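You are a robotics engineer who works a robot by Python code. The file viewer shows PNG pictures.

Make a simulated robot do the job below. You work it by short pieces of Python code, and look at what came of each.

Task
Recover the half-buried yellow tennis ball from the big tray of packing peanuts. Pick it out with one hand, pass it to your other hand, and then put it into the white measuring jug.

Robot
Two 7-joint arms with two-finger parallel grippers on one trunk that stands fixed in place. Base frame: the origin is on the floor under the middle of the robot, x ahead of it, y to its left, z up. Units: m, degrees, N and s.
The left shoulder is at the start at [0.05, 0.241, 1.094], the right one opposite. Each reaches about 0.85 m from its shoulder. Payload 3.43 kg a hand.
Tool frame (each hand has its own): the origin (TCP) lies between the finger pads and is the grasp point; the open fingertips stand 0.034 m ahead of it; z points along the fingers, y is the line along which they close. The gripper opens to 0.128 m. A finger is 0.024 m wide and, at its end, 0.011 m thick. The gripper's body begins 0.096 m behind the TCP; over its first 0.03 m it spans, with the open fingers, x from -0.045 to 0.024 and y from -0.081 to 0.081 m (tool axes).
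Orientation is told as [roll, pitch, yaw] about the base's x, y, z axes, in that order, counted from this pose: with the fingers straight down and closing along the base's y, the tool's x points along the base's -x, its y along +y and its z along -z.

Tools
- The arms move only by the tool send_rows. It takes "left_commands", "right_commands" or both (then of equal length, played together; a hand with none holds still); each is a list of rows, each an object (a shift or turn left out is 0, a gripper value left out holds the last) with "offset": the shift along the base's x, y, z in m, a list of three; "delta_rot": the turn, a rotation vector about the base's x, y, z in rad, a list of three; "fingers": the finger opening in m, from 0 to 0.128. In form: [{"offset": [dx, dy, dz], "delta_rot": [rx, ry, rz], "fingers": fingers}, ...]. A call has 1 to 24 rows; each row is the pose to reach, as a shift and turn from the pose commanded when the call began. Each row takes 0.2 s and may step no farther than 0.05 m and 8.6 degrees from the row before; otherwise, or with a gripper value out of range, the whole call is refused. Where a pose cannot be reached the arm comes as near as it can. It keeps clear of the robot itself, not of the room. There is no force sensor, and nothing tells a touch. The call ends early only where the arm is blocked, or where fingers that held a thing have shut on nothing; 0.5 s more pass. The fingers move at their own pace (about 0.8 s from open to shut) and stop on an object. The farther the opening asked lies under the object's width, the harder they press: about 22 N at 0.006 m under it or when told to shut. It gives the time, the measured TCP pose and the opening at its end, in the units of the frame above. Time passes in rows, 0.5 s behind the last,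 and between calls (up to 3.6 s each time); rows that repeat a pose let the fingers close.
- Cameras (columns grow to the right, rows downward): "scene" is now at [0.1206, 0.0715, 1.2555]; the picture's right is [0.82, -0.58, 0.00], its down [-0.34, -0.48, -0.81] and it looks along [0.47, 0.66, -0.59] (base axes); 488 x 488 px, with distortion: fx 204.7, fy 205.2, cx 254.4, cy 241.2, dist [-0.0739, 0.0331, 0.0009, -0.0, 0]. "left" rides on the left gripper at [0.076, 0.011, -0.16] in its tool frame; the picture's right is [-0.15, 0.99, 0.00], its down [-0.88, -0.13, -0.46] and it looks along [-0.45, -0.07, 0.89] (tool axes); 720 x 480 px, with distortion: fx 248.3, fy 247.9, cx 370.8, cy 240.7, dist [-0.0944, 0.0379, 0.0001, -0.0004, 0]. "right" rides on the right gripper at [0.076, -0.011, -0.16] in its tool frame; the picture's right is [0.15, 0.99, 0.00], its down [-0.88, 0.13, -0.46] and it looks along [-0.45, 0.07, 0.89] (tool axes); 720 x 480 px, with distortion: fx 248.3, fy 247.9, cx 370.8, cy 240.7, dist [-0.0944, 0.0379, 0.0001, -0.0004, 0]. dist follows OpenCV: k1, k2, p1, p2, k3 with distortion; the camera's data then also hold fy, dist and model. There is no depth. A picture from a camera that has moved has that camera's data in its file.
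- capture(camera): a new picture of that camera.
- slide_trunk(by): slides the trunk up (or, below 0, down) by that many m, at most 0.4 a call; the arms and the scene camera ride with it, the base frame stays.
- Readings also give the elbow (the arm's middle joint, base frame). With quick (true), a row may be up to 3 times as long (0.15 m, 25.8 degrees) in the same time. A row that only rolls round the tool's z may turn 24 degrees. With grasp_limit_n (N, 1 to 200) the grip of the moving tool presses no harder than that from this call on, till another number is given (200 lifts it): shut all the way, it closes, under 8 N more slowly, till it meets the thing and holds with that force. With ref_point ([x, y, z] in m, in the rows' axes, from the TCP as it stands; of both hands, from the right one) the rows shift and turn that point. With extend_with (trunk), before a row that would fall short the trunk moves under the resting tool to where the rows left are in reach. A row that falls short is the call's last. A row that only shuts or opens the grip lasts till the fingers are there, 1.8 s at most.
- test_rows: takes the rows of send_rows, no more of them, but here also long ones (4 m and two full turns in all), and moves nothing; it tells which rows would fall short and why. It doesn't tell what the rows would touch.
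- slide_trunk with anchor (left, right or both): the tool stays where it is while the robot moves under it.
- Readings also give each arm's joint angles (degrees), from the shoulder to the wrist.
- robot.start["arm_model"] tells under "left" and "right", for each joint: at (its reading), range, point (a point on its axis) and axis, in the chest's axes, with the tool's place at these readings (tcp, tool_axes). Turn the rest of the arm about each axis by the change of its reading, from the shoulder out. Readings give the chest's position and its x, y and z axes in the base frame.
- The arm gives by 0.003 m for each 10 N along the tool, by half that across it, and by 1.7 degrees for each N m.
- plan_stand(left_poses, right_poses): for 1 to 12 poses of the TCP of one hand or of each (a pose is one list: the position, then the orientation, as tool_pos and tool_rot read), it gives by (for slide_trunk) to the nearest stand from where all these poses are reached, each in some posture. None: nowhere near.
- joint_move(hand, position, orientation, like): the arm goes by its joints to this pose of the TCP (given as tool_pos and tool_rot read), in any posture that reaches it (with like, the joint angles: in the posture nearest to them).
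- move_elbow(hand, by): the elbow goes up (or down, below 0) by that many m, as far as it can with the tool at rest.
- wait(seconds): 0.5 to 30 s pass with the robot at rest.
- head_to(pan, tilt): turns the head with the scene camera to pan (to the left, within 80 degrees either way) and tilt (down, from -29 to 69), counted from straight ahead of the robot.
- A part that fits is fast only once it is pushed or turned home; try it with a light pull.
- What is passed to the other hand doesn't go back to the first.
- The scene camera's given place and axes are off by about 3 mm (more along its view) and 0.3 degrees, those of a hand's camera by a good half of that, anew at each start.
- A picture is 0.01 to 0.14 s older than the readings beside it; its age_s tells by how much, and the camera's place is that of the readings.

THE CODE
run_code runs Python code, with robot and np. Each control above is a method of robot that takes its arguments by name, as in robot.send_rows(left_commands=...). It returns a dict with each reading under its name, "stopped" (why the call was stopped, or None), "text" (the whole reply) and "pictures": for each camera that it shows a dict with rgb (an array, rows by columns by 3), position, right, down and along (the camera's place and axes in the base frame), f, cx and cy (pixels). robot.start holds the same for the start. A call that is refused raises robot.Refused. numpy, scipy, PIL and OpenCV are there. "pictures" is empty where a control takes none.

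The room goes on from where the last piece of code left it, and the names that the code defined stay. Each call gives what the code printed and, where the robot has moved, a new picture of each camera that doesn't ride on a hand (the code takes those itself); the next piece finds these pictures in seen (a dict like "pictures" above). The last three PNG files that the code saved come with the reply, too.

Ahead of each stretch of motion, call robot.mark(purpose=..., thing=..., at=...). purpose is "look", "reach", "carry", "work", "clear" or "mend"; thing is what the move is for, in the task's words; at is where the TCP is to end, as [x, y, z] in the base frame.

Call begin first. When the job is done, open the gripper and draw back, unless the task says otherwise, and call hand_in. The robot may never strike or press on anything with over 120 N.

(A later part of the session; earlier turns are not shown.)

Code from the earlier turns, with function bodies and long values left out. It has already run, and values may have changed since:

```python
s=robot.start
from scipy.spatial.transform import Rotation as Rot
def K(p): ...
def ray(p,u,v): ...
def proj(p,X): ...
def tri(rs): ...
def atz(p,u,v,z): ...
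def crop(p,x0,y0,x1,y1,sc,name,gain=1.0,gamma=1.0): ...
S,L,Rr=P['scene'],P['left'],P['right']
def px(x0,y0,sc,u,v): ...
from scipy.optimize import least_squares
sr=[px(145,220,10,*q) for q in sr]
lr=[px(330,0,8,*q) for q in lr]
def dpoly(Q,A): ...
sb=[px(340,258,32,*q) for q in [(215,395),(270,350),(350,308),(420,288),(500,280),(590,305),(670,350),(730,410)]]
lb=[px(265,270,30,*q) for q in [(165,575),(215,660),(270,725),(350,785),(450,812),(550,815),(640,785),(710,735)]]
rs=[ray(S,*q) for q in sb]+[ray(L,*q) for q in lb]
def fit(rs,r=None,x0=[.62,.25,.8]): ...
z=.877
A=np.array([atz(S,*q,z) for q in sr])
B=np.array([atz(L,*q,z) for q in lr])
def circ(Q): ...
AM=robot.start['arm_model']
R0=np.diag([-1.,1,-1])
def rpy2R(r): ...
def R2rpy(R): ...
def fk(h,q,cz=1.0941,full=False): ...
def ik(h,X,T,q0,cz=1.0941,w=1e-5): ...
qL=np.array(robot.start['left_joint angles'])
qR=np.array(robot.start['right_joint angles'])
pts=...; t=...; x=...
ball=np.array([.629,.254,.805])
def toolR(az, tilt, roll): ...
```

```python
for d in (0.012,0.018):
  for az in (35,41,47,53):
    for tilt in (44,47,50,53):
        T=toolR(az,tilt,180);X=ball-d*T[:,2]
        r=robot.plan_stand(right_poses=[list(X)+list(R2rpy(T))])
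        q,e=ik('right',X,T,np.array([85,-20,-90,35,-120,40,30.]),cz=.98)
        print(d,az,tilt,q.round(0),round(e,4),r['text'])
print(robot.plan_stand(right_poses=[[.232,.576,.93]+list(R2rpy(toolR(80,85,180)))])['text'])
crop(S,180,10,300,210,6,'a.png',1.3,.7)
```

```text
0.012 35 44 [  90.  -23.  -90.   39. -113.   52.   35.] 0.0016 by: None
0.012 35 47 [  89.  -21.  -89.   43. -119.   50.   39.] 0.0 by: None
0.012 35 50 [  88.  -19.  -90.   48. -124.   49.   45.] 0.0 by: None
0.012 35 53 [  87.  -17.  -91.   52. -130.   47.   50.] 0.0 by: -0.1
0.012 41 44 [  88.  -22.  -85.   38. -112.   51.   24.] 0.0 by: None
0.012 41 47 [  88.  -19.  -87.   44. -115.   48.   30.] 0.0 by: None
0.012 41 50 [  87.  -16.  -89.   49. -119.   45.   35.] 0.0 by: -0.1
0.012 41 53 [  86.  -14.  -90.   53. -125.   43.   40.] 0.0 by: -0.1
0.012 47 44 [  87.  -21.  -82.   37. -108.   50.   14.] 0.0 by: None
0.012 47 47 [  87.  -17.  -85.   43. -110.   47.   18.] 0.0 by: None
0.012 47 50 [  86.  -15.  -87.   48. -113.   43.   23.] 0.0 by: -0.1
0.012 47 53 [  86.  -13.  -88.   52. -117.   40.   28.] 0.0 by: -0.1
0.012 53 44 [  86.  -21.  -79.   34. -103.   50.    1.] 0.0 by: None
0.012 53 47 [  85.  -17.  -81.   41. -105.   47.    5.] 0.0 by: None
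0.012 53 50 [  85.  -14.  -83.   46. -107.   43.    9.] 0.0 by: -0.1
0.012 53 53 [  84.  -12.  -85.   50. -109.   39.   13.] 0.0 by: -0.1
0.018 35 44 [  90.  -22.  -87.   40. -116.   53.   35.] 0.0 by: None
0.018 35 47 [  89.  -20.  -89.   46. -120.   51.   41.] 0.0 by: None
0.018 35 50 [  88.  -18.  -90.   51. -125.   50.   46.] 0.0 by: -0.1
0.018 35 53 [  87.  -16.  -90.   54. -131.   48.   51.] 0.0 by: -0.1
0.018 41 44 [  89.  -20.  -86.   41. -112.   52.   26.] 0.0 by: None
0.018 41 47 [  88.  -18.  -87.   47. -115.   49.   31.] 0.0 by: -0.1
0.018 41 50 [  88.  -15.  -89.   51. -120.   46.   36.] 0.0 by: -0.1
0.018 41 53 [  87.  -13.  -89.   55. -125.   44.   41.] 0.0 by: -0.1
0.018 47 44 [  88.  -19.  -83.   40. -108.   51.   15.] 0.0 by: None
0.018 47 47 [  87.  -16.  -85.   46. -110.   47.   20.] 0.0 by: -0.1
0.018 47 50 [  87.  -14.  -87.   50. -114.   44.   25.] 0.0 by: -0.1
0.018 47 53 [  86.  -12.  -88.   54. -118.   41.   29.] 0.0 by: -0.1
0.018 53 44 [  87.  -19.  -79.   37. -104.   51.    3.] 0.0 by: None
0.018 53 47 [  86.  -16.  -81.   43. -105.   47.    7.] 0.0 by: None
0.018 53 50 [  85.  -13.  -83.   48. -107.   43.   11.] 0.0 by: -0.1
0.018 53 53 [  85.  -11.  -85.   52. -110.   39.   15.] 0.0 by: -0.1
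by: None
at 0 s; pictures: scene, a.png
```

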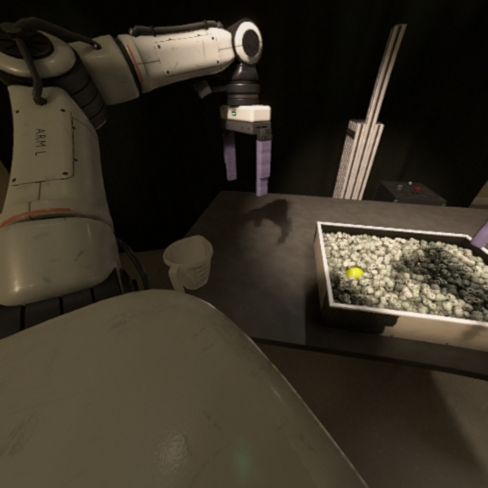

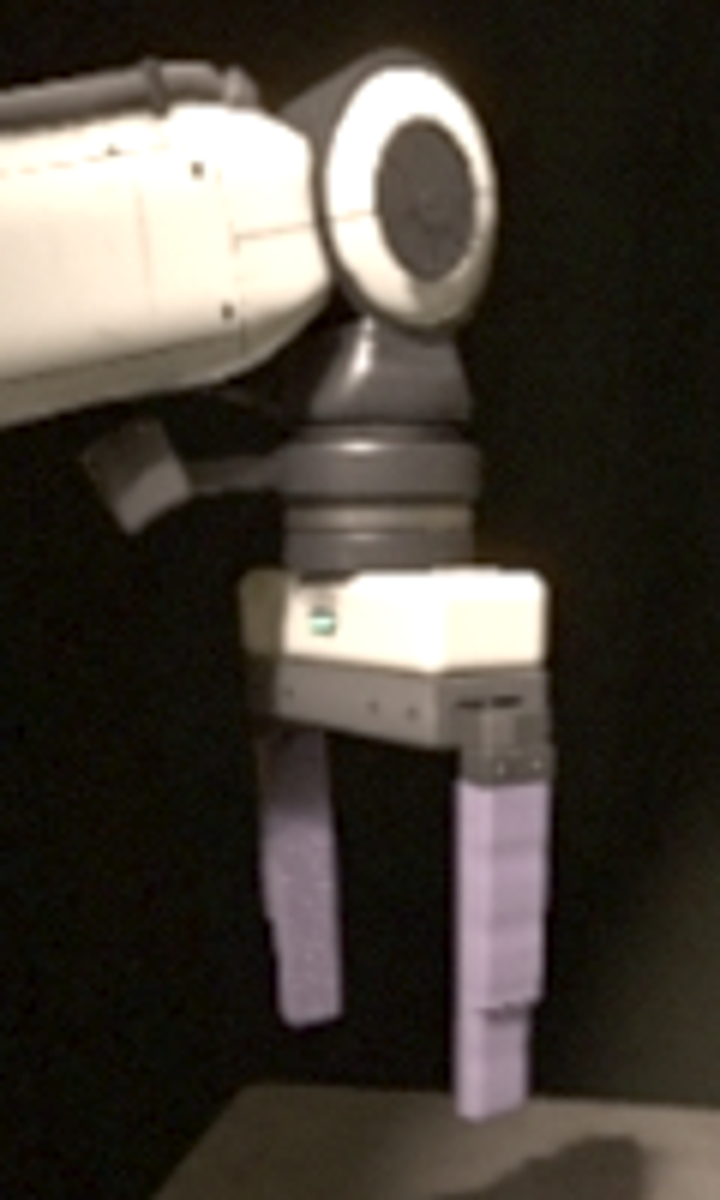

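```python
Tg=toolR(45,50,180)
def pose(X,T): return [float(v) for v in list(X)+list(R2rpy(T))]
def yawR(y): return rpy2R([0,0,y])
for H in ([.56,.23,.95],[.54,.23,.94],[.57,.25,.93]):
    H=np.array(H)
    Th=toolR(52,85,180);Tl=yawR(-38)
    r=robot.plan_stand(right_poses=[pose(ball-.11*Tg[:,2],Tg),pose(ball-.012*Tg[:,2],Tg),pose(ball-.012*Tg[:,2]+[0,0,.08],Tg),pose(H-.012*Th[:,2],Th)],
        left_poses=[pose(H+[0,0,.015],Tl),pose(H+[0,0,.085],Tl),pose([.232,.576,.96],Tl),pose([.232,.576,.795],Tl)])
    print(H,r['text'])
    for X in (H+[0,0,.015],H+[0,0,.085],np.array([.232,.576,.96]),np.array([.232,.576,.795])):
        q,e=ik('left',X,Tl,qL,cz=.994);print('  L',q.round(0),round(e,4),fk('left',q,.994,True)[2][3].round(2))
    q,e=ik('right',H-.012*Th[:,2],Th,np.array([85,-15,-90,45,-120,40,30.]),cz=.994);print('  R',q.round(0),round(e,4),fk('right',q,.994,True)[2][3].round(2))
```

```text
[0.56 0.23 0.95] by: -0.1
  L [ -66.  147.   87.   67.  105. -104.   -2.] 0.0154 [0.3  0.39 1.1 ]
  L [ -60.  147.   90.   64.  106. -108.   -3.] 0.0332 [0.29 0.39 1.13]
  L [ 39. 128. -33.  98. 120. -98. -51.] 0.0 [-0.05  0.49  1.14]
  L [ 27. 129. -55. 110. 119. -62. -53.] 0.0 [-0.02  0.49  1.16]
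  R [  65.    3.  -65.   92. -164.   37.   43.] 0.0 [ 0.33 -0.24  0.87]
[0.54 0.23 0.94] by: -0.1
  L [ -66.  147.   86.   69.  106. -105.   -0.] 0.0028 [0.3  0.39 1.1 ]
  L [ -61.  147.   90.   66.  107. -110.   -1.] 0.0201 [0.29 0.39 1.13]
  L [ 39. 128. -33.  98. 120. -98. -51.] 0.0 [-0.05  0.49  1.14]
  L [ 27. 129. -55. 110. 119. -62. -53.] 0.0 [-0.02  0.49  1.16]
  R [  49.   -5.  -52.   96. -164.   44.   22.] 0.0 [ 0.29 -0.2   0.8 ]
[0.57 0.25 0.93] by: -0.1
  L [ -66.  147.   83.   64.  106. -102.   -6.] 0.0108 [0.3  0.39 1.1 ]
  L [ -63.  147.   90.   61.  103. -108.   -7.] 0.027 [0.29 0.39 1.12]
  L [ 39. 128. -33.  98. 120. -98. -51.] 0.0 [-0.05  0.49  1.14]
  L [ 27. 129. -55. 110. 119. -62. -53.] 0.0 [-0.02  0.49  1.16]
  R [  57.   -4.  -59.   86. -164.   35.   32.] 0.0 [ 0.32 -0.2   0.84]
at 0 s; pictures: scene
```

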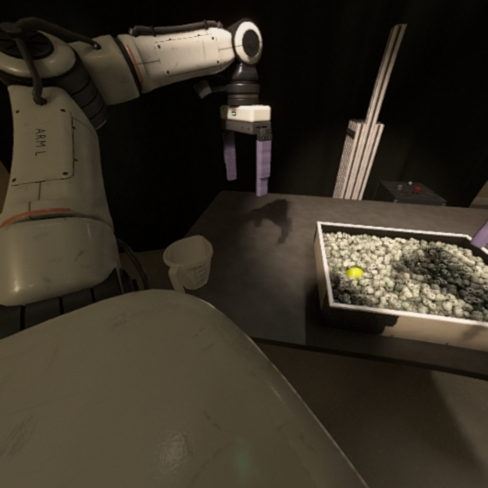

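```python
pre=ball-.11*Tg[:,2]+[0,0,.005]
robot.mark(purpose='reach',thing='yellow tennis ball',at=[float(v) for v in ball-.012*Tg[:,2]])
st=robot.slide_trunk(by=-.1);print(st['text'])
def cur(st,h): return np.array(st[h+'_tool_pos']),rpy2R(st[h+'_tool_rot'])
def ease(n,a=.2):
    t=np.linspace(0,1,n*20+1);v=np.minimum(1,np.minimum(t,1-t)/a);s=np.cumsum(v);s/=s[-1];return s[20::20]
def mkrows(X0,T0,Xs,Ts,fs=None):
    o=[]
    for i,(X,T) in enumerate(zip(Xs,Ts)):
        r={'offset':[float(v) for v in X-X0],'delta_rot':[float(v) for v in Rot.from_matrix(T@T0.T).as_rotvec()]}
        if fs is not None: r['fingers']=float(fs[i])
        o.append(r)
    return o
def slerp(T0,T1,s): return Rot.from_rotvec(s*Rot.from_matrix(T1@T0.T).as_rotvec()).as_matrix()@T0
def bez(Pts,s):
    Q=[np.array(p,float) for p in Pts]
    while len(Q)>1: Q=[(1-s)*a+s*b for a,b in zip(Q[:-1],Q[1:])]
    return Q[0]
X0,T0=cur(st,'right');cz=st['chest position'][2]
ss=ease(22)
Xs=[bez([X0,pre-.11*Tg[:,2]+[0,0,.02],pre],s) for s in ss];Ts=[slerp(T0,Tg,s) for s in ss]
rows=mkrows(X0,T0,Xs,Ts,[.128 if s<.3 else .08 for s in ss])
q=np.array(st['right_joint angles'])
for X,T in zip(Xs,Ts):
    q,e=ik('right',X,T,q,cz);print(X.round(3),T[:,2].round(2),q.round(0),round(e,4),fk('right',q,cz,True)[2][3].round(2))
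print(robot.test_rows(right_commands=rows)['text'])
```

```text
t: 1.8
left_tool_pos: [0.3911, 0.4962, 0.9994]
left_tool_rot: [0.0, -0.1, -0.1]
left_width: 0.1282
left_joint angles: [-9.6, 124.0, 19.0, 81.1, 122.5, -101.1, 3.0]
left_elbow: [0.0963, 0.4964, 1.1668]
right_tool_pos: [0.4386, 0.0035, 1.0524]
right_tool_rot: [0.1, 0.0, 0.1]
right_width: 0.1278
right_joint angles: [120.1, 2.7, -77.4, 61.1, -68.2, 115.2, -113.4]
right_elbow: [0.3168, -0.2358, 1.1534]
trunk travel left (down, up): [-0.166, 0.235]
chest position: [-0.0001, 0.0004, 0.9949]
chest axes: [[1.0, 0.0, 0.0], [0.0, 1.0, 0.0], [0.0, 0.0, 1.0]]
head pan, tilt: [54.6, 35.9]
[0.44  0.005 1.051] [-0.    0.01 -1.  ] [ 120.    3.  -77.   61.  -68.  115. -112.] 0.0 [ 0.32 -0.24  1.15]
[0.442 0.01  1.048] [-0.01  0.03 -1.  ] [ 119.    2.  -78.   61.  -68.  114. -110.] 0.0 [ 0.32 -0.23  1.15]
[0.447 0.019 1.043] [-0.02  0.06 -1.  ] [ 118.    2.  -78.   60.  -67.  112. -107.] 0.0 [ 0.32 -0.23  1.15]
[0.453 0.03  1.035] [-0.03  0.11 -0.99] [ 117.    2.  -78.   59.  -67.  109. -102.] 0.0 [ 0.32 -0.23  1.14]
[0.461 0.044 1.026] [-0.04  0.17 -0.98] [116.   2. -78.  58. -67. 106. -95.] 0.0 [ 0.33 -0.23  1.13]
[0.469 0.057 1.017] [-0.04  0.23 -0.97] [114.   2. -78.  58. -67. 102. -88.] 0.0 [ 0.33 -0.23  1.13]
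[0.477 0.07  1.007] [-0.03  0.29 -0.96] [112.   2. -78.  59. -67.  97. -81.] 0.0 [ 0.34 -0.23  1.12]
[0.484 0.083 0.998] [-0.01  0.35 -0.94] [111.   3. -78.  61. -67.  93. -74.] 0.0 [ 0.34 -0.24  1.11]
[0.492 0.095 0.988] [ 0.01  0.4  -0.92] [109.   4. -79.  62. -68.  88. -67.] 0.0 [ 0.34 -0.24  1.1 ]
[0.5   0.106 0.978] [ 0.05  0.45 -0.89] [108.   4. -79.  65. -69.  83. -59.] 0.0 [ 0.34 -0.25  1.09]
[0.507 0.117 0.969] [ 0.08  0.49 -0.87] [106.   5. -80.  67. -71.  77. -51.] 0.0 [ 0.35 -0.25  1.09]
[0.514 0.128 0.959] [ 0.13  0.53 -0.84] [105.   6. -81.  69. -73.  72. -43.] 0.0 [ 0.35 -0.25  1.08]
[0.522 0.138 0.949] [ 0.17  0.56 -0.81] [104.   6. -83.  72. -76.  67. -34.] 0.0 [ 0.35 -0.26  1.07]
[0.529 0.148 0.939] [ 0.22  0.58 -0.78] [103.   7. -85.  74. -79.  62. -24.] 0.0 [ 0.35 -0.26  1.07]
[0.536 0.157 0.929] [ 0.28  0.59 -0.76] [103.   6. -87.  76. -83.  57. -13.] 0.0 [ 0.35 -0.26  1.06]
[0.543 0.166 0.919] [ 0.33  0.6  -0.73] [102.   6. -89.  77. -88.  53.  -2.] 0.0 [ 0.35 -0.25  1.06]
[0.55  0.174 0.909] [ 0.39  0.59 -0.7 ] [102.   5. -91.  78. -94.  49.  10.] 0.0 [ 0.35 -0.25  1.06]
[0.557 0.182 0.899] [ 0.45  0.58 -0.68] [ 101.    4.  -93.   79. -101.   48.   23.] 0.0 [ 0.35 -0.24  1.05]
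[0.563 0.187 0.891] [ 0.49  0.57 -0.66] [ 100.    2.  -94.   79. -107.   47.   34.] 0.0 [ 0.36 -0.23  1.05]
[0.566 0.191 0.885] [ 0.52  0.55 -0.65] [ 100.    1.  -94.   78. -111.   47.   41.] 0.0 [ 0.36 -0.23  1.05]
[0.569 0.194 0.882] [ 0.54  0.54 -0.64] [  99.    0.  -95.   78. -113.   47.   45.] 0.0 [ 0.36 -0.22  1.04]
[0.569 0.194 0.881] [ 0.54  0.54 -0.64] [  99.    0.  -95.   78. -114.   47.   46.] 0.0 [ 0.36 -0.22  1.04]
every row is in reach
at 2 s; pictures: scene
```

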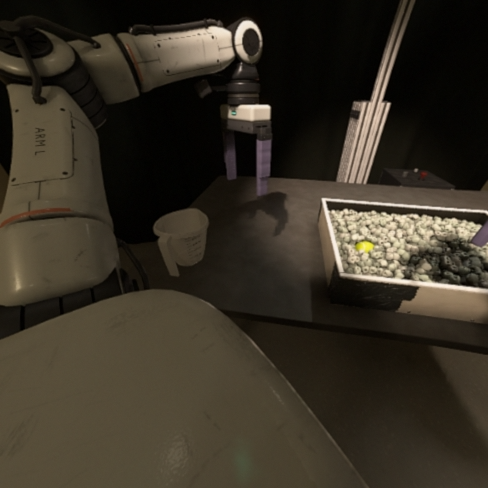

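```python
def cap(c): return robot.capture(camera=c)['pictures'][c]
P1={c:cap(c) for c in ('scene','left','right')}
st=robot.send_rows(right_commands=rows);print(st['text'])
P2={c:cap(c) for c in ('scene','left','right')}
crop(P2['right'],0,0,720,480,2,'a.png')
crop(P2['left'],0,0,720,480,2,'b.png')
u,v=proj(P2['right'],ball)[0];print(u,v)
u0,v0=int(u)-60,int(v)-60;print(u0,v0)
crop(P2['right'],u0,v0,u0+120,v0+120,8,'c.png')
```

```text
t: 6.7
left_tool_pos: [0.3924, 0.4958, 0.9971]
left_tool_rot: [0.0, -0.1, 0.0]
left_width: 0.1282
left_joint angles: [-9.6, 123.8, 18.9, 81.3, 122.4, -100.9, 3.1]
left_elbow: [0.0963, 0.4964, 1.1668]
right_tool_pos: [0.5698, 0.1934, 0.8803]
right_tool_rot: [-0.1, 50.0, -135.2]
right_width: 0.08
right_joint angles: [115.9, -4.5, -116.7, 78.0, -98.1, 29.8, 54.5]
right_elbow: [0.3335, -0.1982, 1.1221]
right joints allow a turn about the tool's z of: [150.0, -220.0]
trunk travel left (down, up): [-0.166, 0.235]
chest position: [-0.0004, -0.0, 0.9958]
chest axes: [[1.0, 0.0, 0.0001], [0.0, 1.0, 0.0], [-0.0001, 0.0, 1.0]]
head pan, tilt: [54.6, 35.9]
368.1009591933781 193.718387069489
308 133
at 7 s; pictures: scene, a.png, b.png, c.png
```

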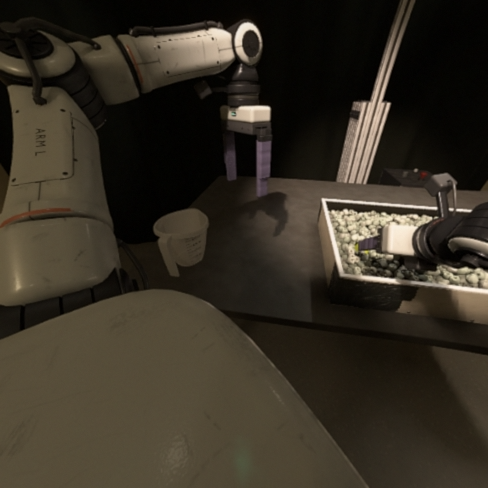

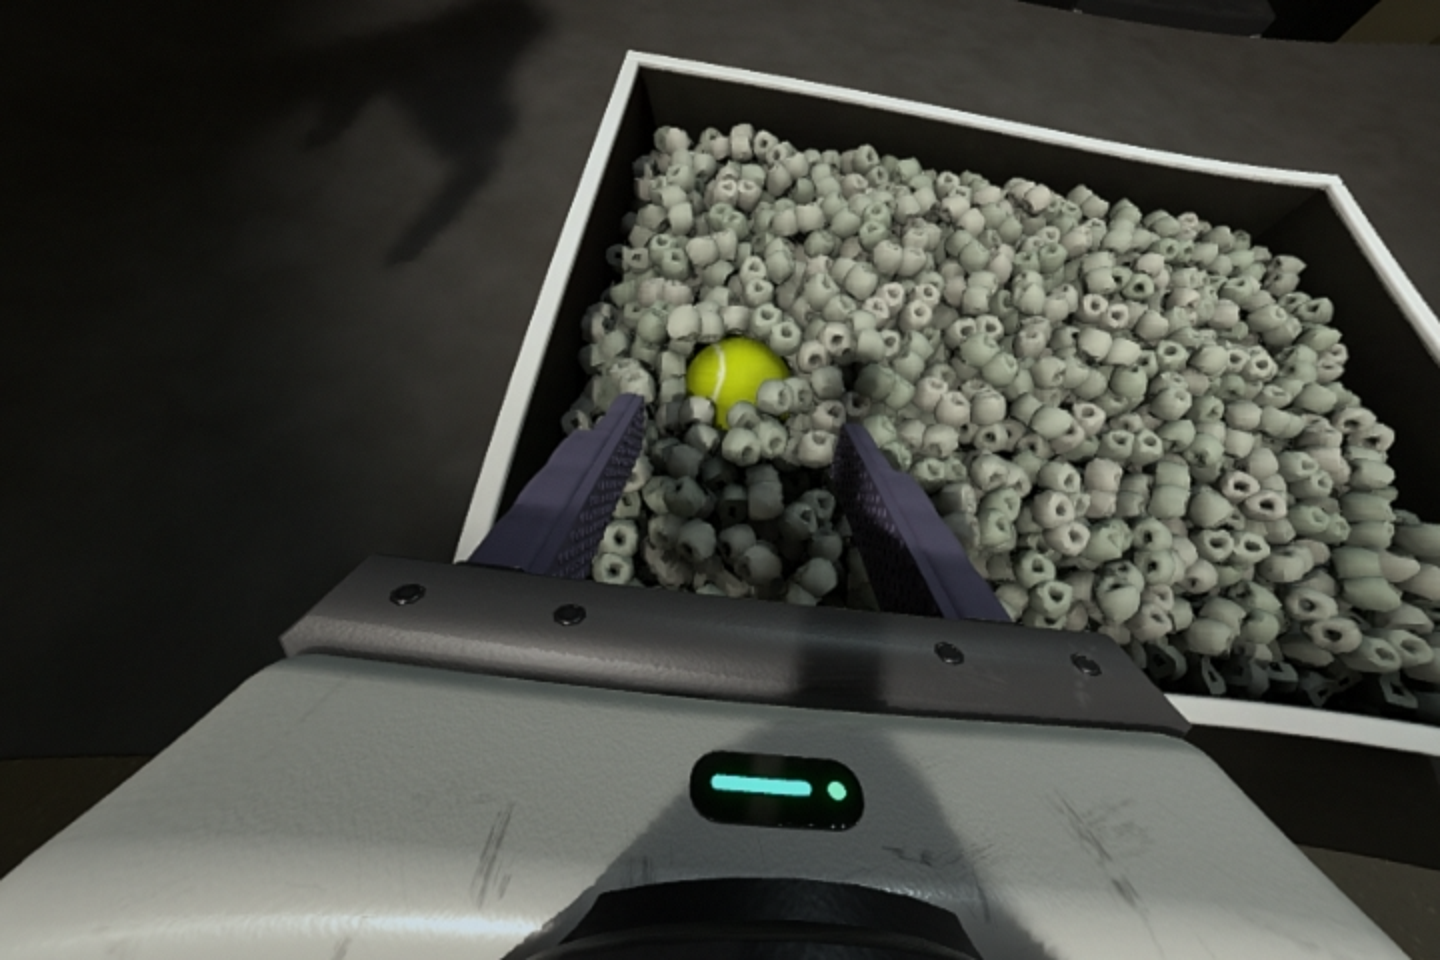

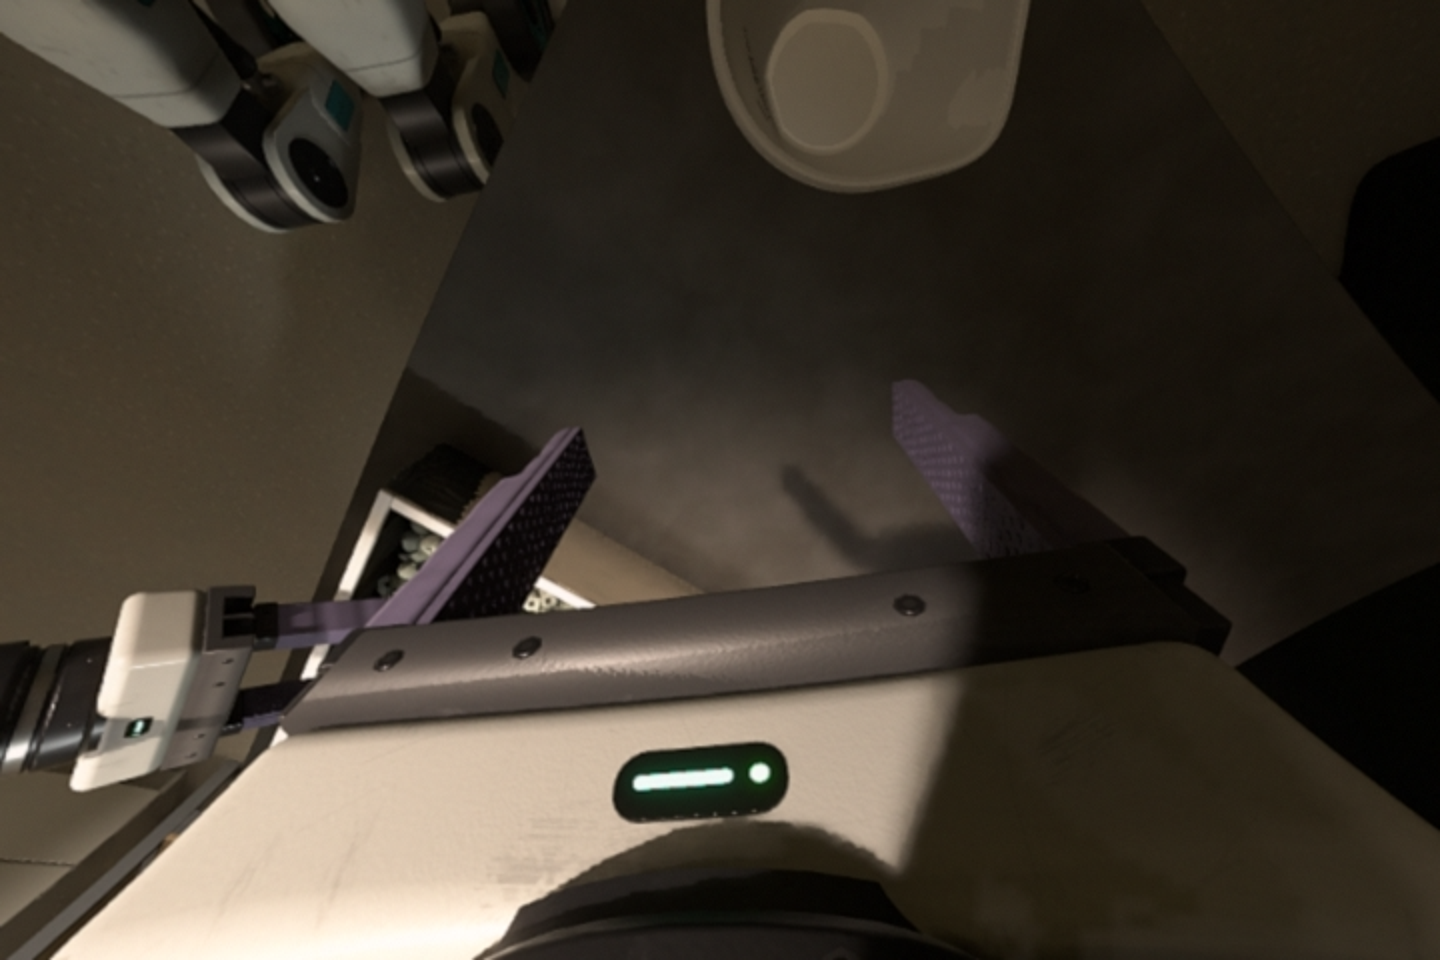

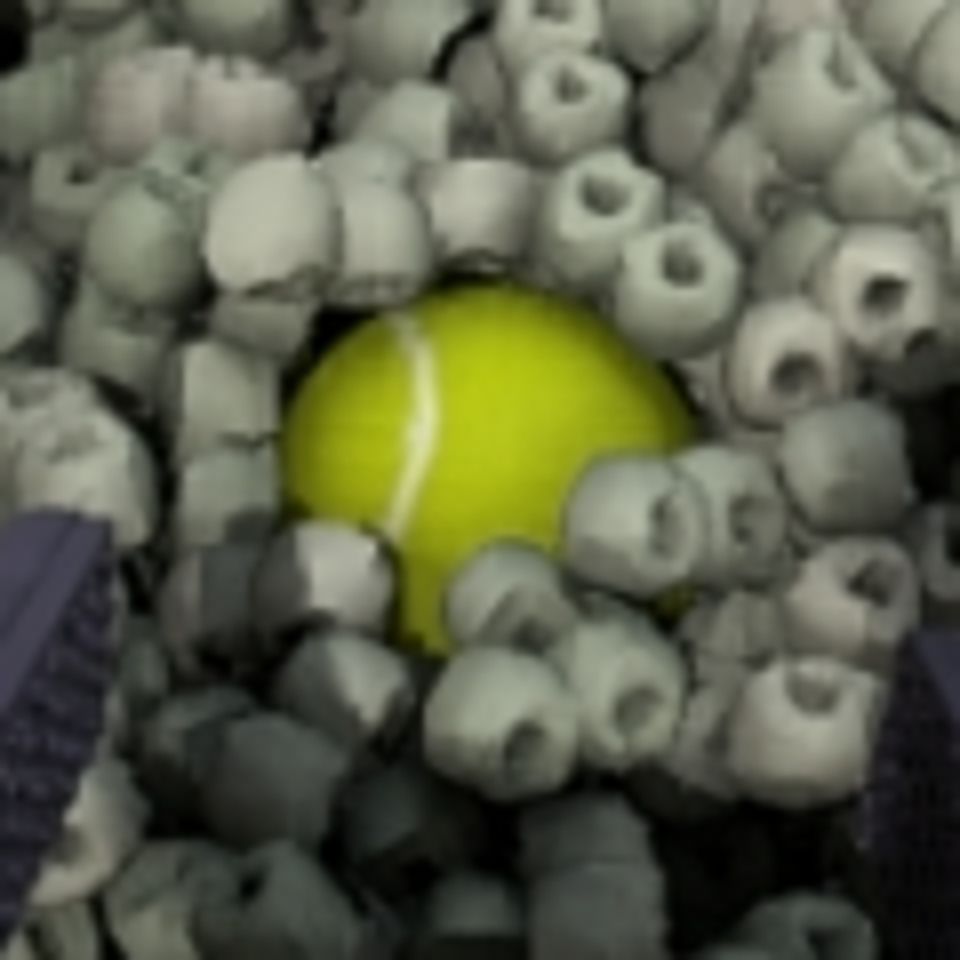

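```python
R2=P2['right']
rb=[px(308,133,8,*q) for q in [(283,425),(305,380),(345,335),(395,305),(440,287),(495,282),(550,290),(600,312),(650,357),(680,400),(697,438)]]
r2=[ray(R2,*q) for q in rb]
print(fit(rs+r2*3));print(fit(rs+r2*3,.033));print(fit(r2,.033));print(fit(r2,.0335),fit(r2,.03))
im=crop(R2,333,158,408,233,13,'a.png',1.3,.55)
crop(P1['scene'],345,228,385,268,24,'b.png')
crop(P1['right'],0,0,720,480,2,'c.png',1.3,.8)
# seam/peanut features in both views
print(tri([ray(R2,*px(308,133,8,270,225)),ray(L,*px(265,270,30,770,520)),ray(S,*px(340,258,32,175,190))]))
print(tri([ray(R2,*px(0,0,2,629,50)),ray(S,*px(300,210,8,138,90))]))
```

```text
(array([0.6305, 0.2544, 0.7994, 0.0305]), np.float64(0.0041))
(array([0.6308, 0.2541, 0.7949]), np.float64(0.0047))
(array([0.6378, 0.2606, 0.7845]), np.float64(0.0003))
(array([0.6398, 0.2623, 0.7807]), np.float64(0.0003)) (array([0.6264, 0.2504, 0.8077]), np.float64(0.0003))
(array([0.6161242 , 0.28761785, 0.83560101]), [np.float64(0.0006291563467205057), np.float64(0.0006413426282632169), np.float64(0.00011029472564831216)])
(array([0.72754194, 0.49900915, 0.84654806]), [np.float64(0.0012967270474455838), np.float64(0.0012967270474456007)])
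at 7 s; pictures: a.png, b.png, c.png
```

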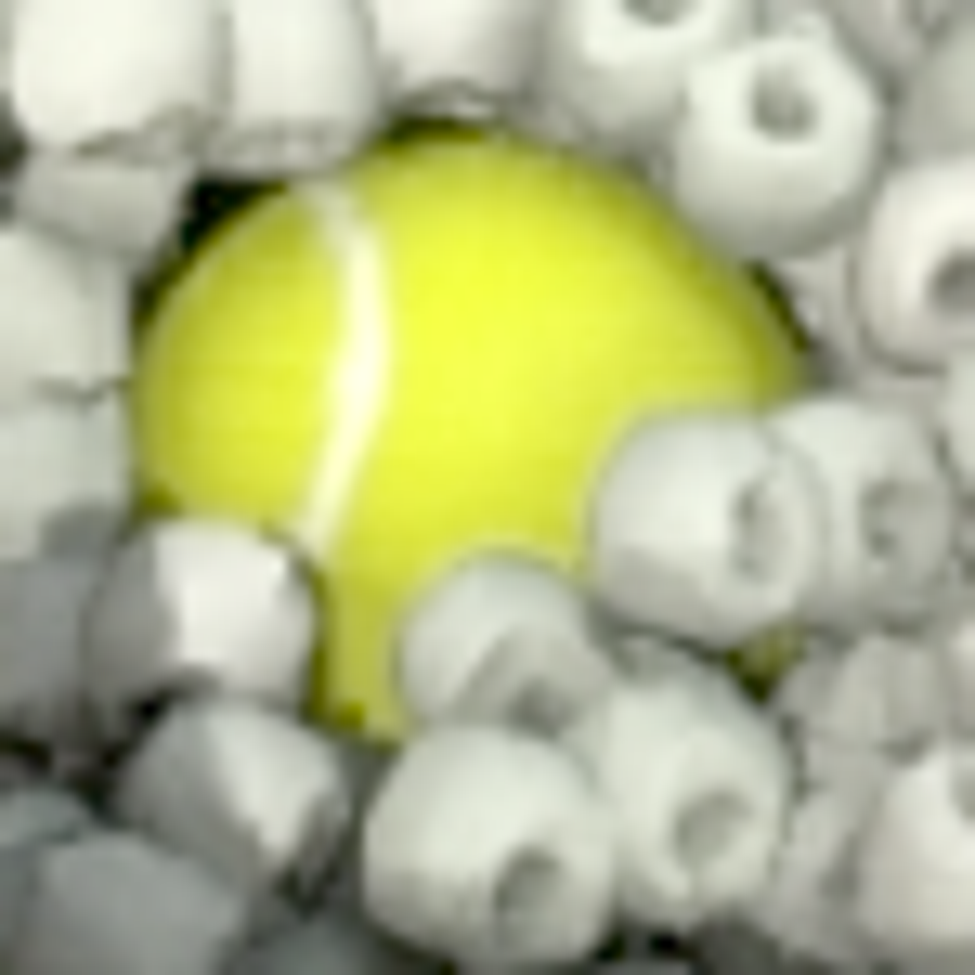

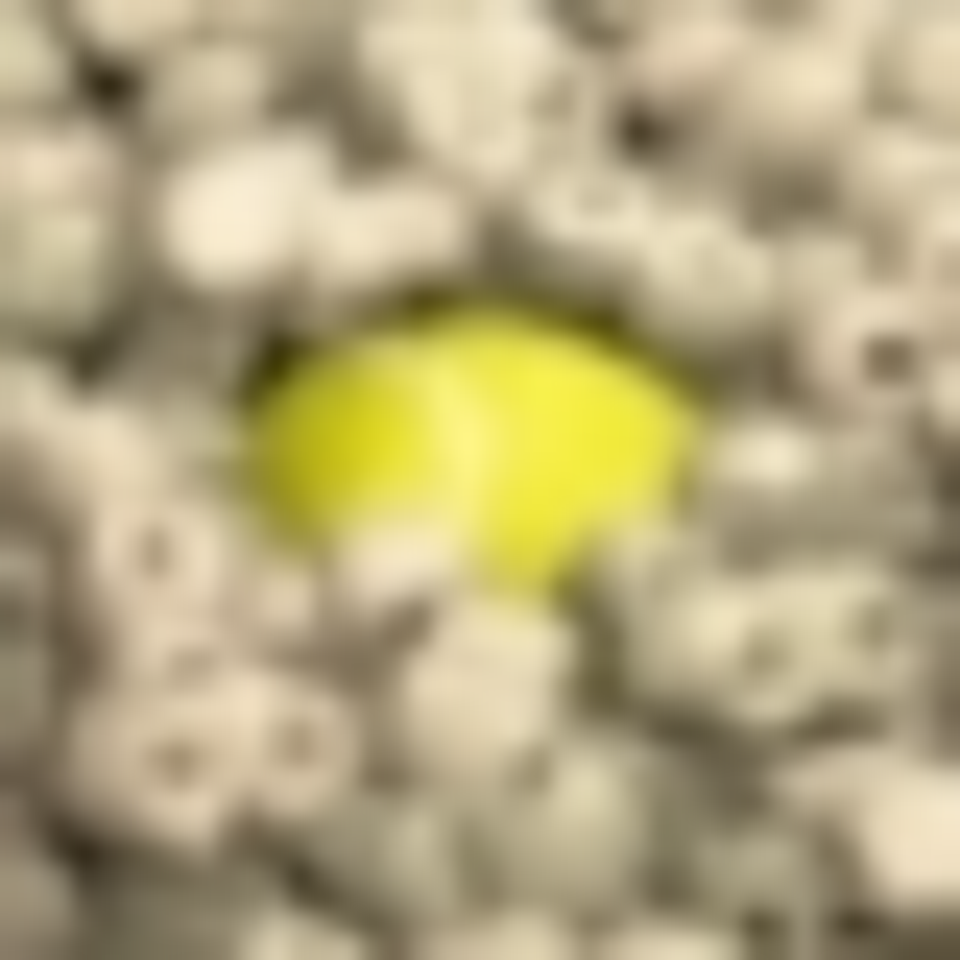

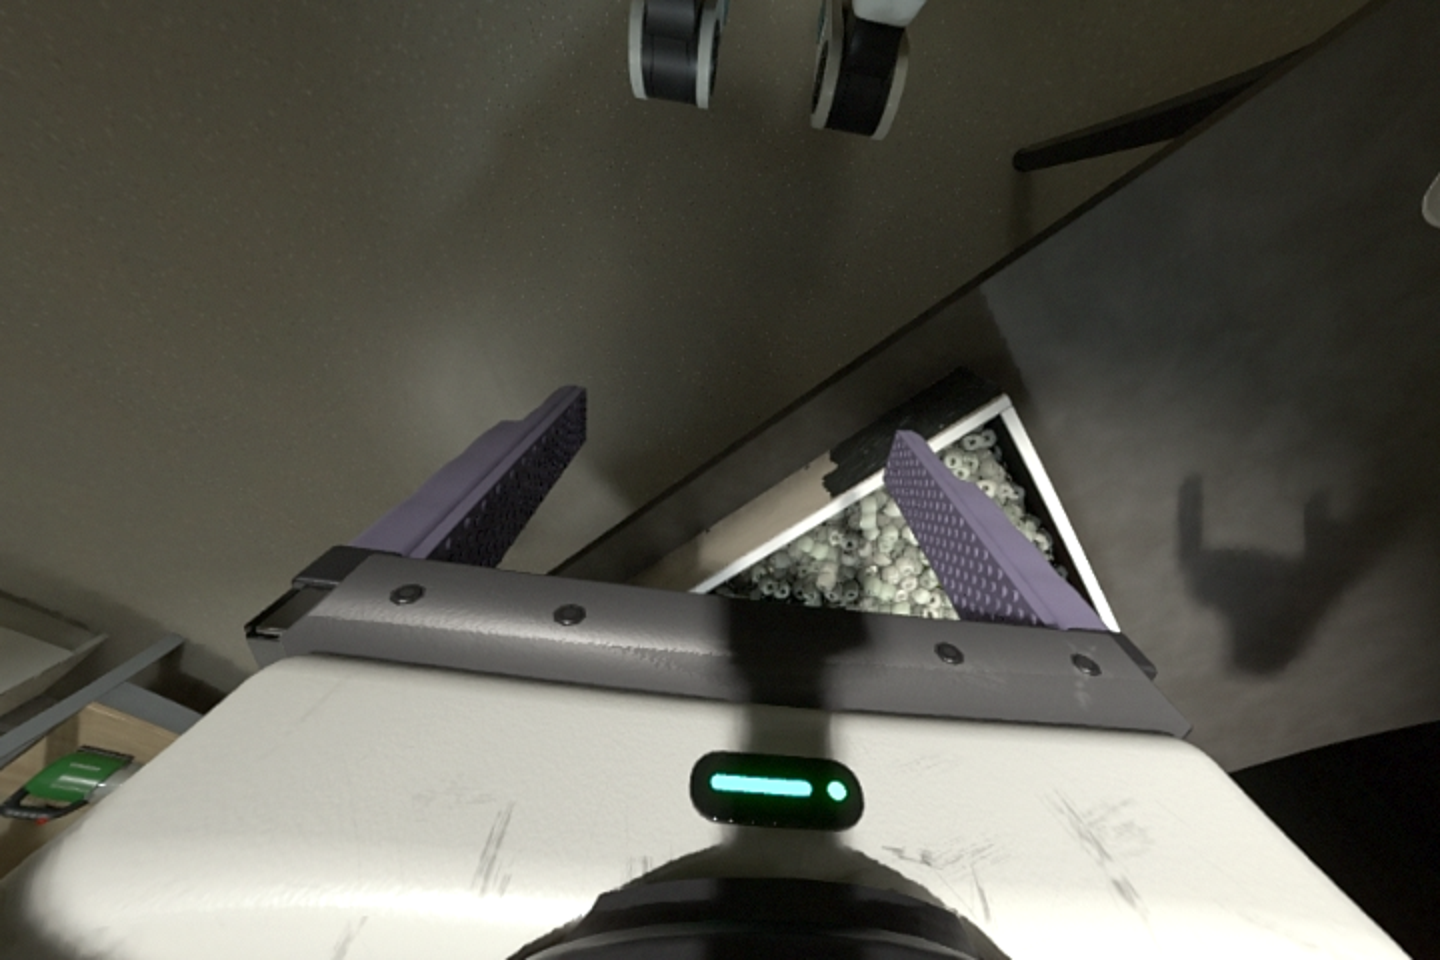

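```python
rb=[px(333,158,13,*q) for q in [(138,315),(190,238),(240,192),(400,125),(460,120),(560,138),(640,175),(760,278),(803,350)]]
r2=[ray(R2,*q) for q in rb]
print(fit(r2,.033),fit(r2,.0335),fit(rs+r2*3,.033))
ball=np.array([.6305,.2542,.797])
c0=np.array([.4436,.2138,.845]);U=np.array([1,1,0])/2**.5;V=np.array([1,-1,0])/2**.5
for q in [(455,560),(483,545),(520,400),(504,400),(575,200),(590,200),(1200,700),(1200,728),(1400,718),(1400,750)]:
    X=atz(R2,*px(0,0,2,*q),.845);print(q,((X-c0)@U).round(4),((X-c0)@V).round(4))
print('ball uv',(ball-c0)@U,(ball-c0)@V)
g=np.array([[x,y,z] for x in np.linspace(-.045,.024,15) for y in np.linspace(-.081,.081,30) for z in np.linspace(-.15,-.096,15)])
for az in (45,47,49):
  for tilt in (48,50):
    T=toolR(az,tilt,180);X=ball-.012*T[:,2]
    Q=X+g@T.T-c0;u=Q@U;v=Q@V;h=Q[:,2]
    dn=np.hypot(np.maximum(0,np.abs(u-.005)-.005),np.maximum(h,0)).min()
    dl=np.hypot(np.maximum(0,np.abs(v-.005)-.005),np.maximum(h,0)).min()
    X0,T0=cur(st,'right')
    print(az,tilt,dn.round(3),dl.round(3),robot.test_rows(right_commands=mkrows(X0,T0,[X],[T]))['text'])
```

```text
(array([0.6317, 0.256 , 0.7951]), np.float64(0.0004)) (array([0.6335, 0.2576, 0.7914]), np.float64(0.0004)) (array([0.6304, 0.2549, 0.7958]), np.float64(0.005))
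(455, 560) 0.0377 0.0004
(483, 545) 0.045 0.0093
(520, 400) 0.1113 0.0063
(504, 400) 0.1103 -0.0006
(575, 200) 0.2427 -0.0005
(590, 200) 0.2443 0.0076
(1200, 700) 0.0131 0.3101
(1200, 728) 0.0023 0.3067
(1400, 718) 0.0163 0.3968
(1400, 750) 0.0041 0.3896
ball uv 0.1607253713637022 0.10359114344382918
45 48 0.02 0.013 every row is in reach
45 50 0.015 0.013 every row is in reach
47 48 0.018 0.016 every row is in reach
47 50 0.013 0.016 every row is in reach
49 48 0.017 0.02 every row is in reach
49 50 0.012 0.02 every row is in reach
at 7 s; pictures: scene
```

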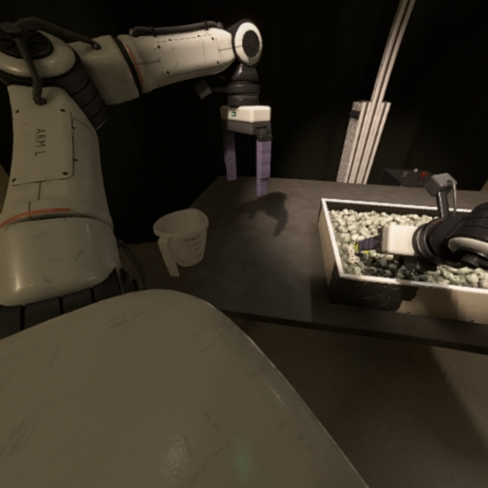

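```python
ball=np.array([.631,.255,.7965])
Tg=toolR(47,48,180);G=ball-.011*Tg[:,2]
X0,T0=cur(st,'right')
ss=ease(10,.3)
rows=mkrows(X0,T0,[bez([X0,G-.05*Tg[:,2]+[0,0,.003],G],s) for s in ss],[slerp(T0,Tg,min(1,2*s)) for s in ss])
t=robot.test_rows(right_commands=rows)['text'];print(t)
if 'every row' in t:
    robot.mark(purpose='reach',thing='yellow tennis ball',at=[float(v) for v in G])
    st=robot.send_rows(right_commands=rows);print(st['text'])
P3={c:cap(c) for c in ('scene','left','right')}
from PIL import ImageDraw
def outline(p,C,r):
    d=C-p['position'];D=np.linalg.norm(d);d/=D
    a=np.cross(d,[0,0,1.]);a/=np.linalg.norm(a);b=np.cross(d,a);th=np.linspace(0,2*np.pi,40)
    k=r/np.sqrt(D*D-r*r)
    return proj(p,p['position']+d+k*(np.cos(th)[:,None]*a+np.sin(th)[:,None]*b))
def over(p,box,sc,name,pts,gain=1,gamma=1):
    im=crop(p,*box,sc,name,gain,gamma);dr=ImageDraw.Draw(im)
    for u,v in pts:
        x=(u-box[0]+.5)*sc;y=(v-box[1]+.5)*sc;dr.ellipse([x-2,y-2,x+2,y+2],fill='red')
    im.save(name)
crop(P3['right'],0,0,720,480,2,'a.png')
over(P3['right'],(280,150,460,330),6,'b.png',outline(P3['right'],ball,.033),1.2,.7)
crop(P3['left'],0,0,720,480,2,'c.png')
```

```text
every row is in reach
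t: 9.9
left_tool_pos: [0.3925, 0.4958, 0.9972]
left_tool_rot: [0.0, -0.1, 0.0]
left_width: 0.1282
left_joint angles: [-9.6, 124.0, 19.0, 81.1, 122.5, -101.1, 3.0]
left_elbow: [0.0963, 0.4964, 1.1668]
right_tool_pos: [0.6263, 0.2491, 0.8031]
right_tool_rot: [0.1, 47.9, -132.7]
right_width: 0.0801
right_joint angles: [87.3, -17.8, -92.9, 42.1, -105.0, 40.5, 20.0]
right_elbow: [0.3389, -0.1263, 0.9776]
right joints allow a turn about the tool's z of: [80.0, -150.0]
trunk travel left (down, up): [-0.166, 0.235]
chest position: [0.0003, 0.001, 0.994]
chest axes: [[1.0, 0.0, 0.0], [0.0, 1.0, 0.0], [0.0, 0.0, 1.0]]
head pan, tilt: [54.6, 35.9]
at 10 s; pictures: scene, a.png, b.png, c.png
```

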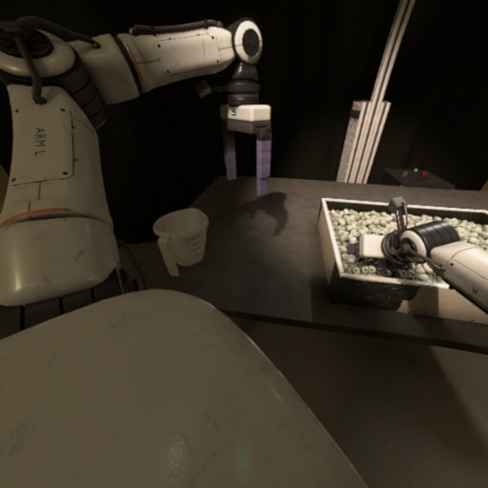

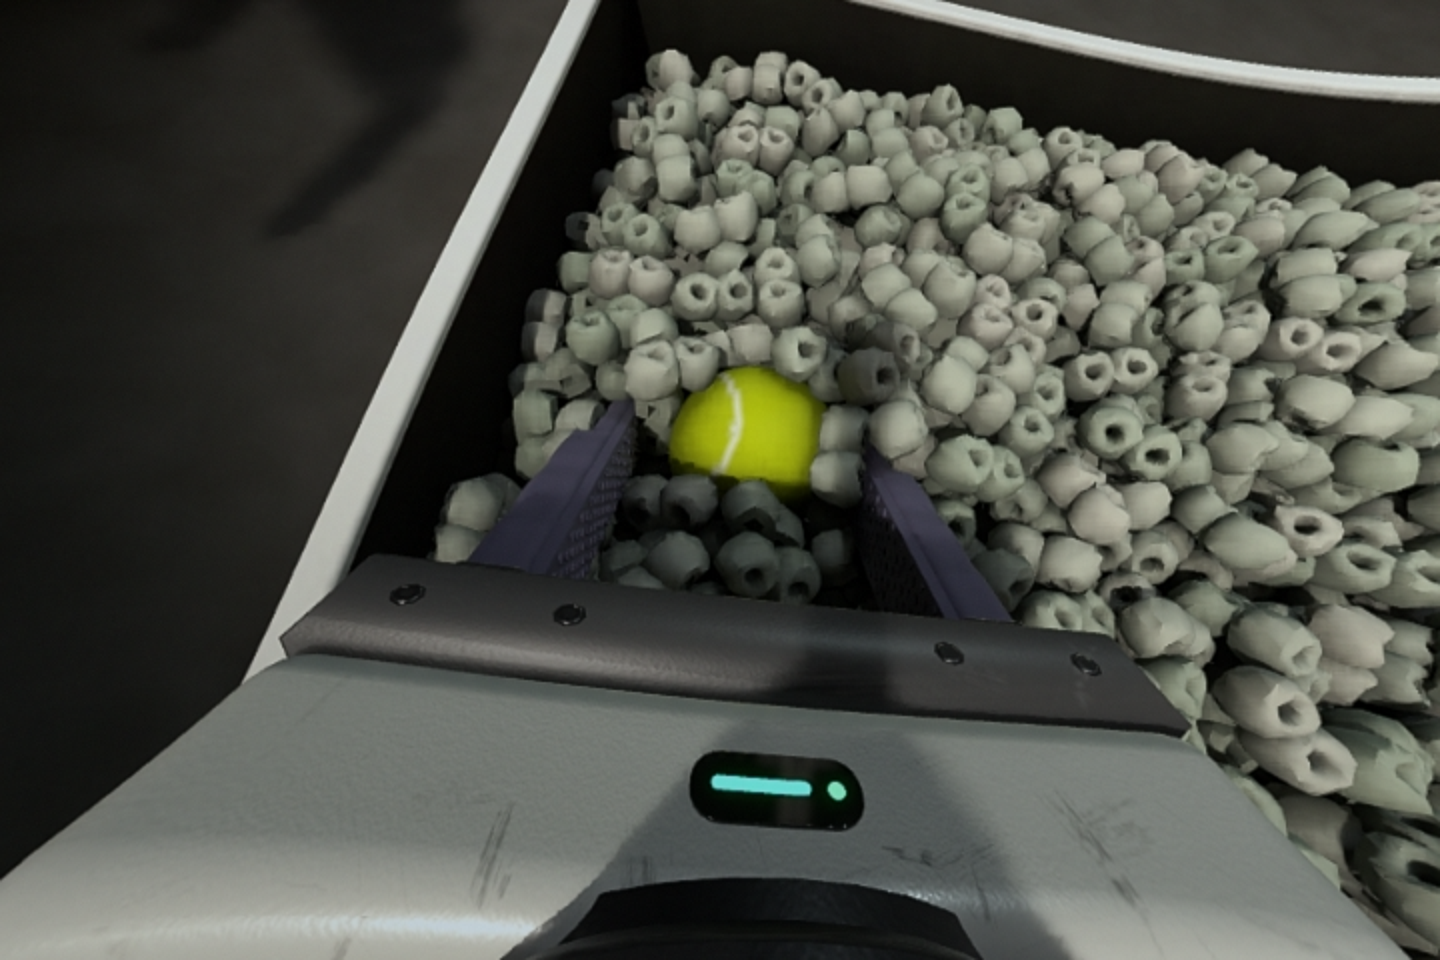

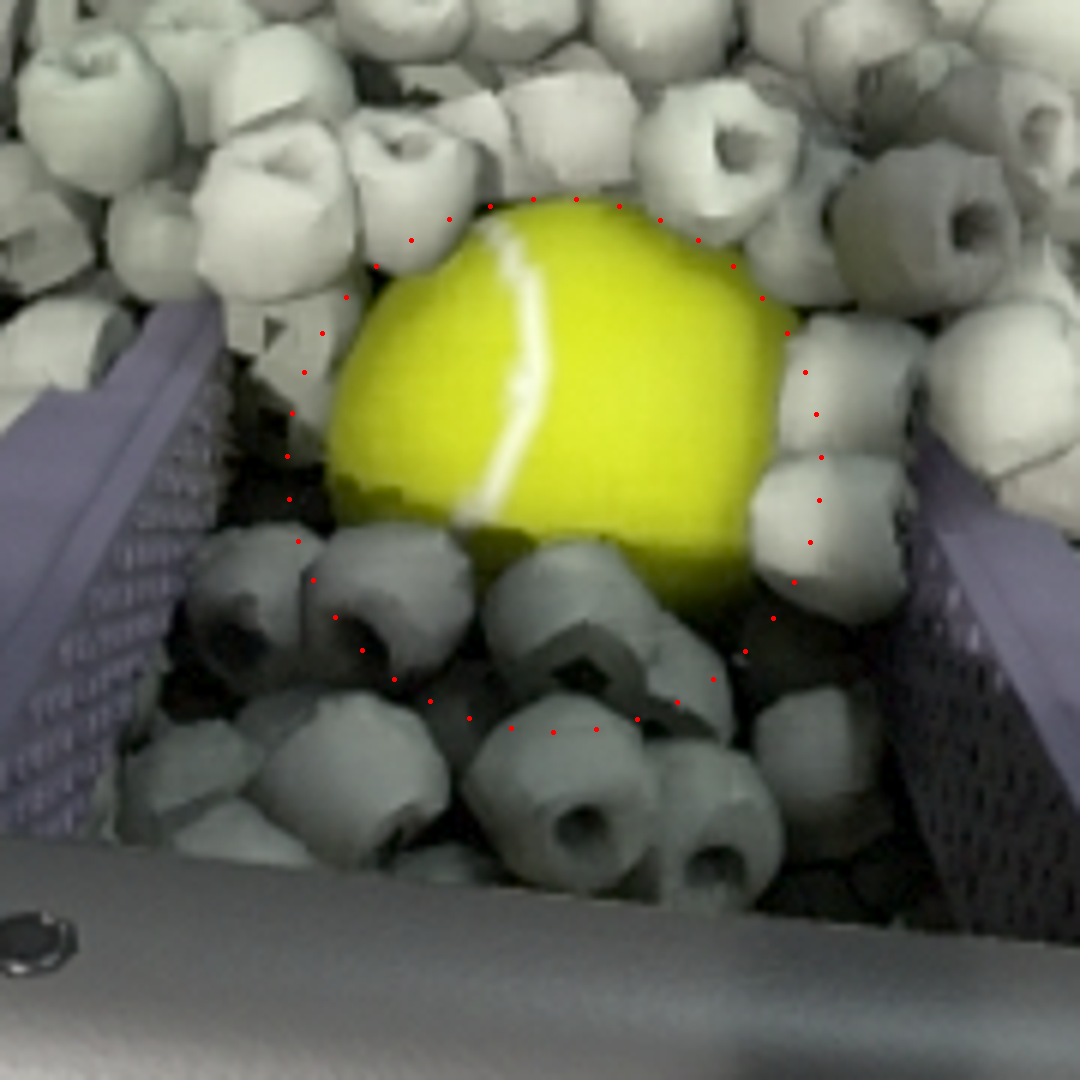

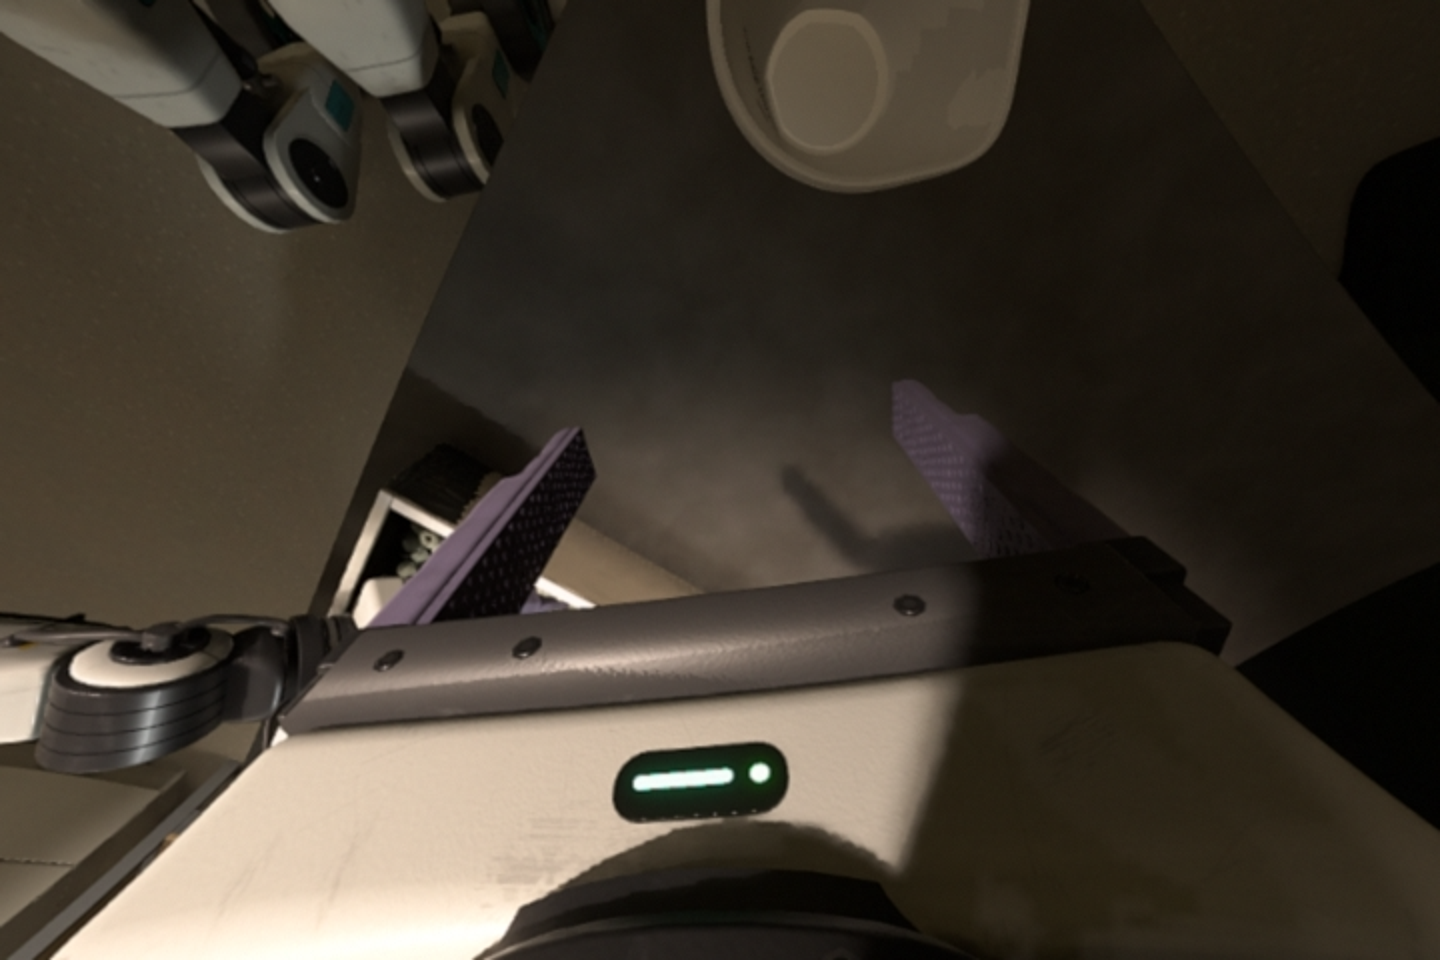

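```python
R3=P3['right']
rb=[px(280,150,6,*q) for q in [(330,500),(326,460),(330,410),(345,360),(368,310),(510,207),(560,198),(610,202),(770,290),(795,318)]]
r3=[ray(R3,*q) for q in rb]
X0,T0=cur(st,'right')
for r in (.031,.033,.0335):
    C,e=fit(r3,r);print(r,C,e,(T0.T@(C-X0)).round(4))
C,e=fit(r3,.033)
over(R3,(280,150,460,330),6,'b.png',outline(R3,C,.033),1.2,.5)
```

```text
0.031 [0.6339 0.2542 0.7986] 0.0003 [0.0026 0.0021 0.0096]
0.033 [0.638  0.2572 0.7878] 0.0003 [-0.002   0.0031  0.0206]
0.0335 [0.639  0.258  0.7851] 0.0003 [-0.0032  0.0033  0.0233]
at 10 s; pictures: b.png
```

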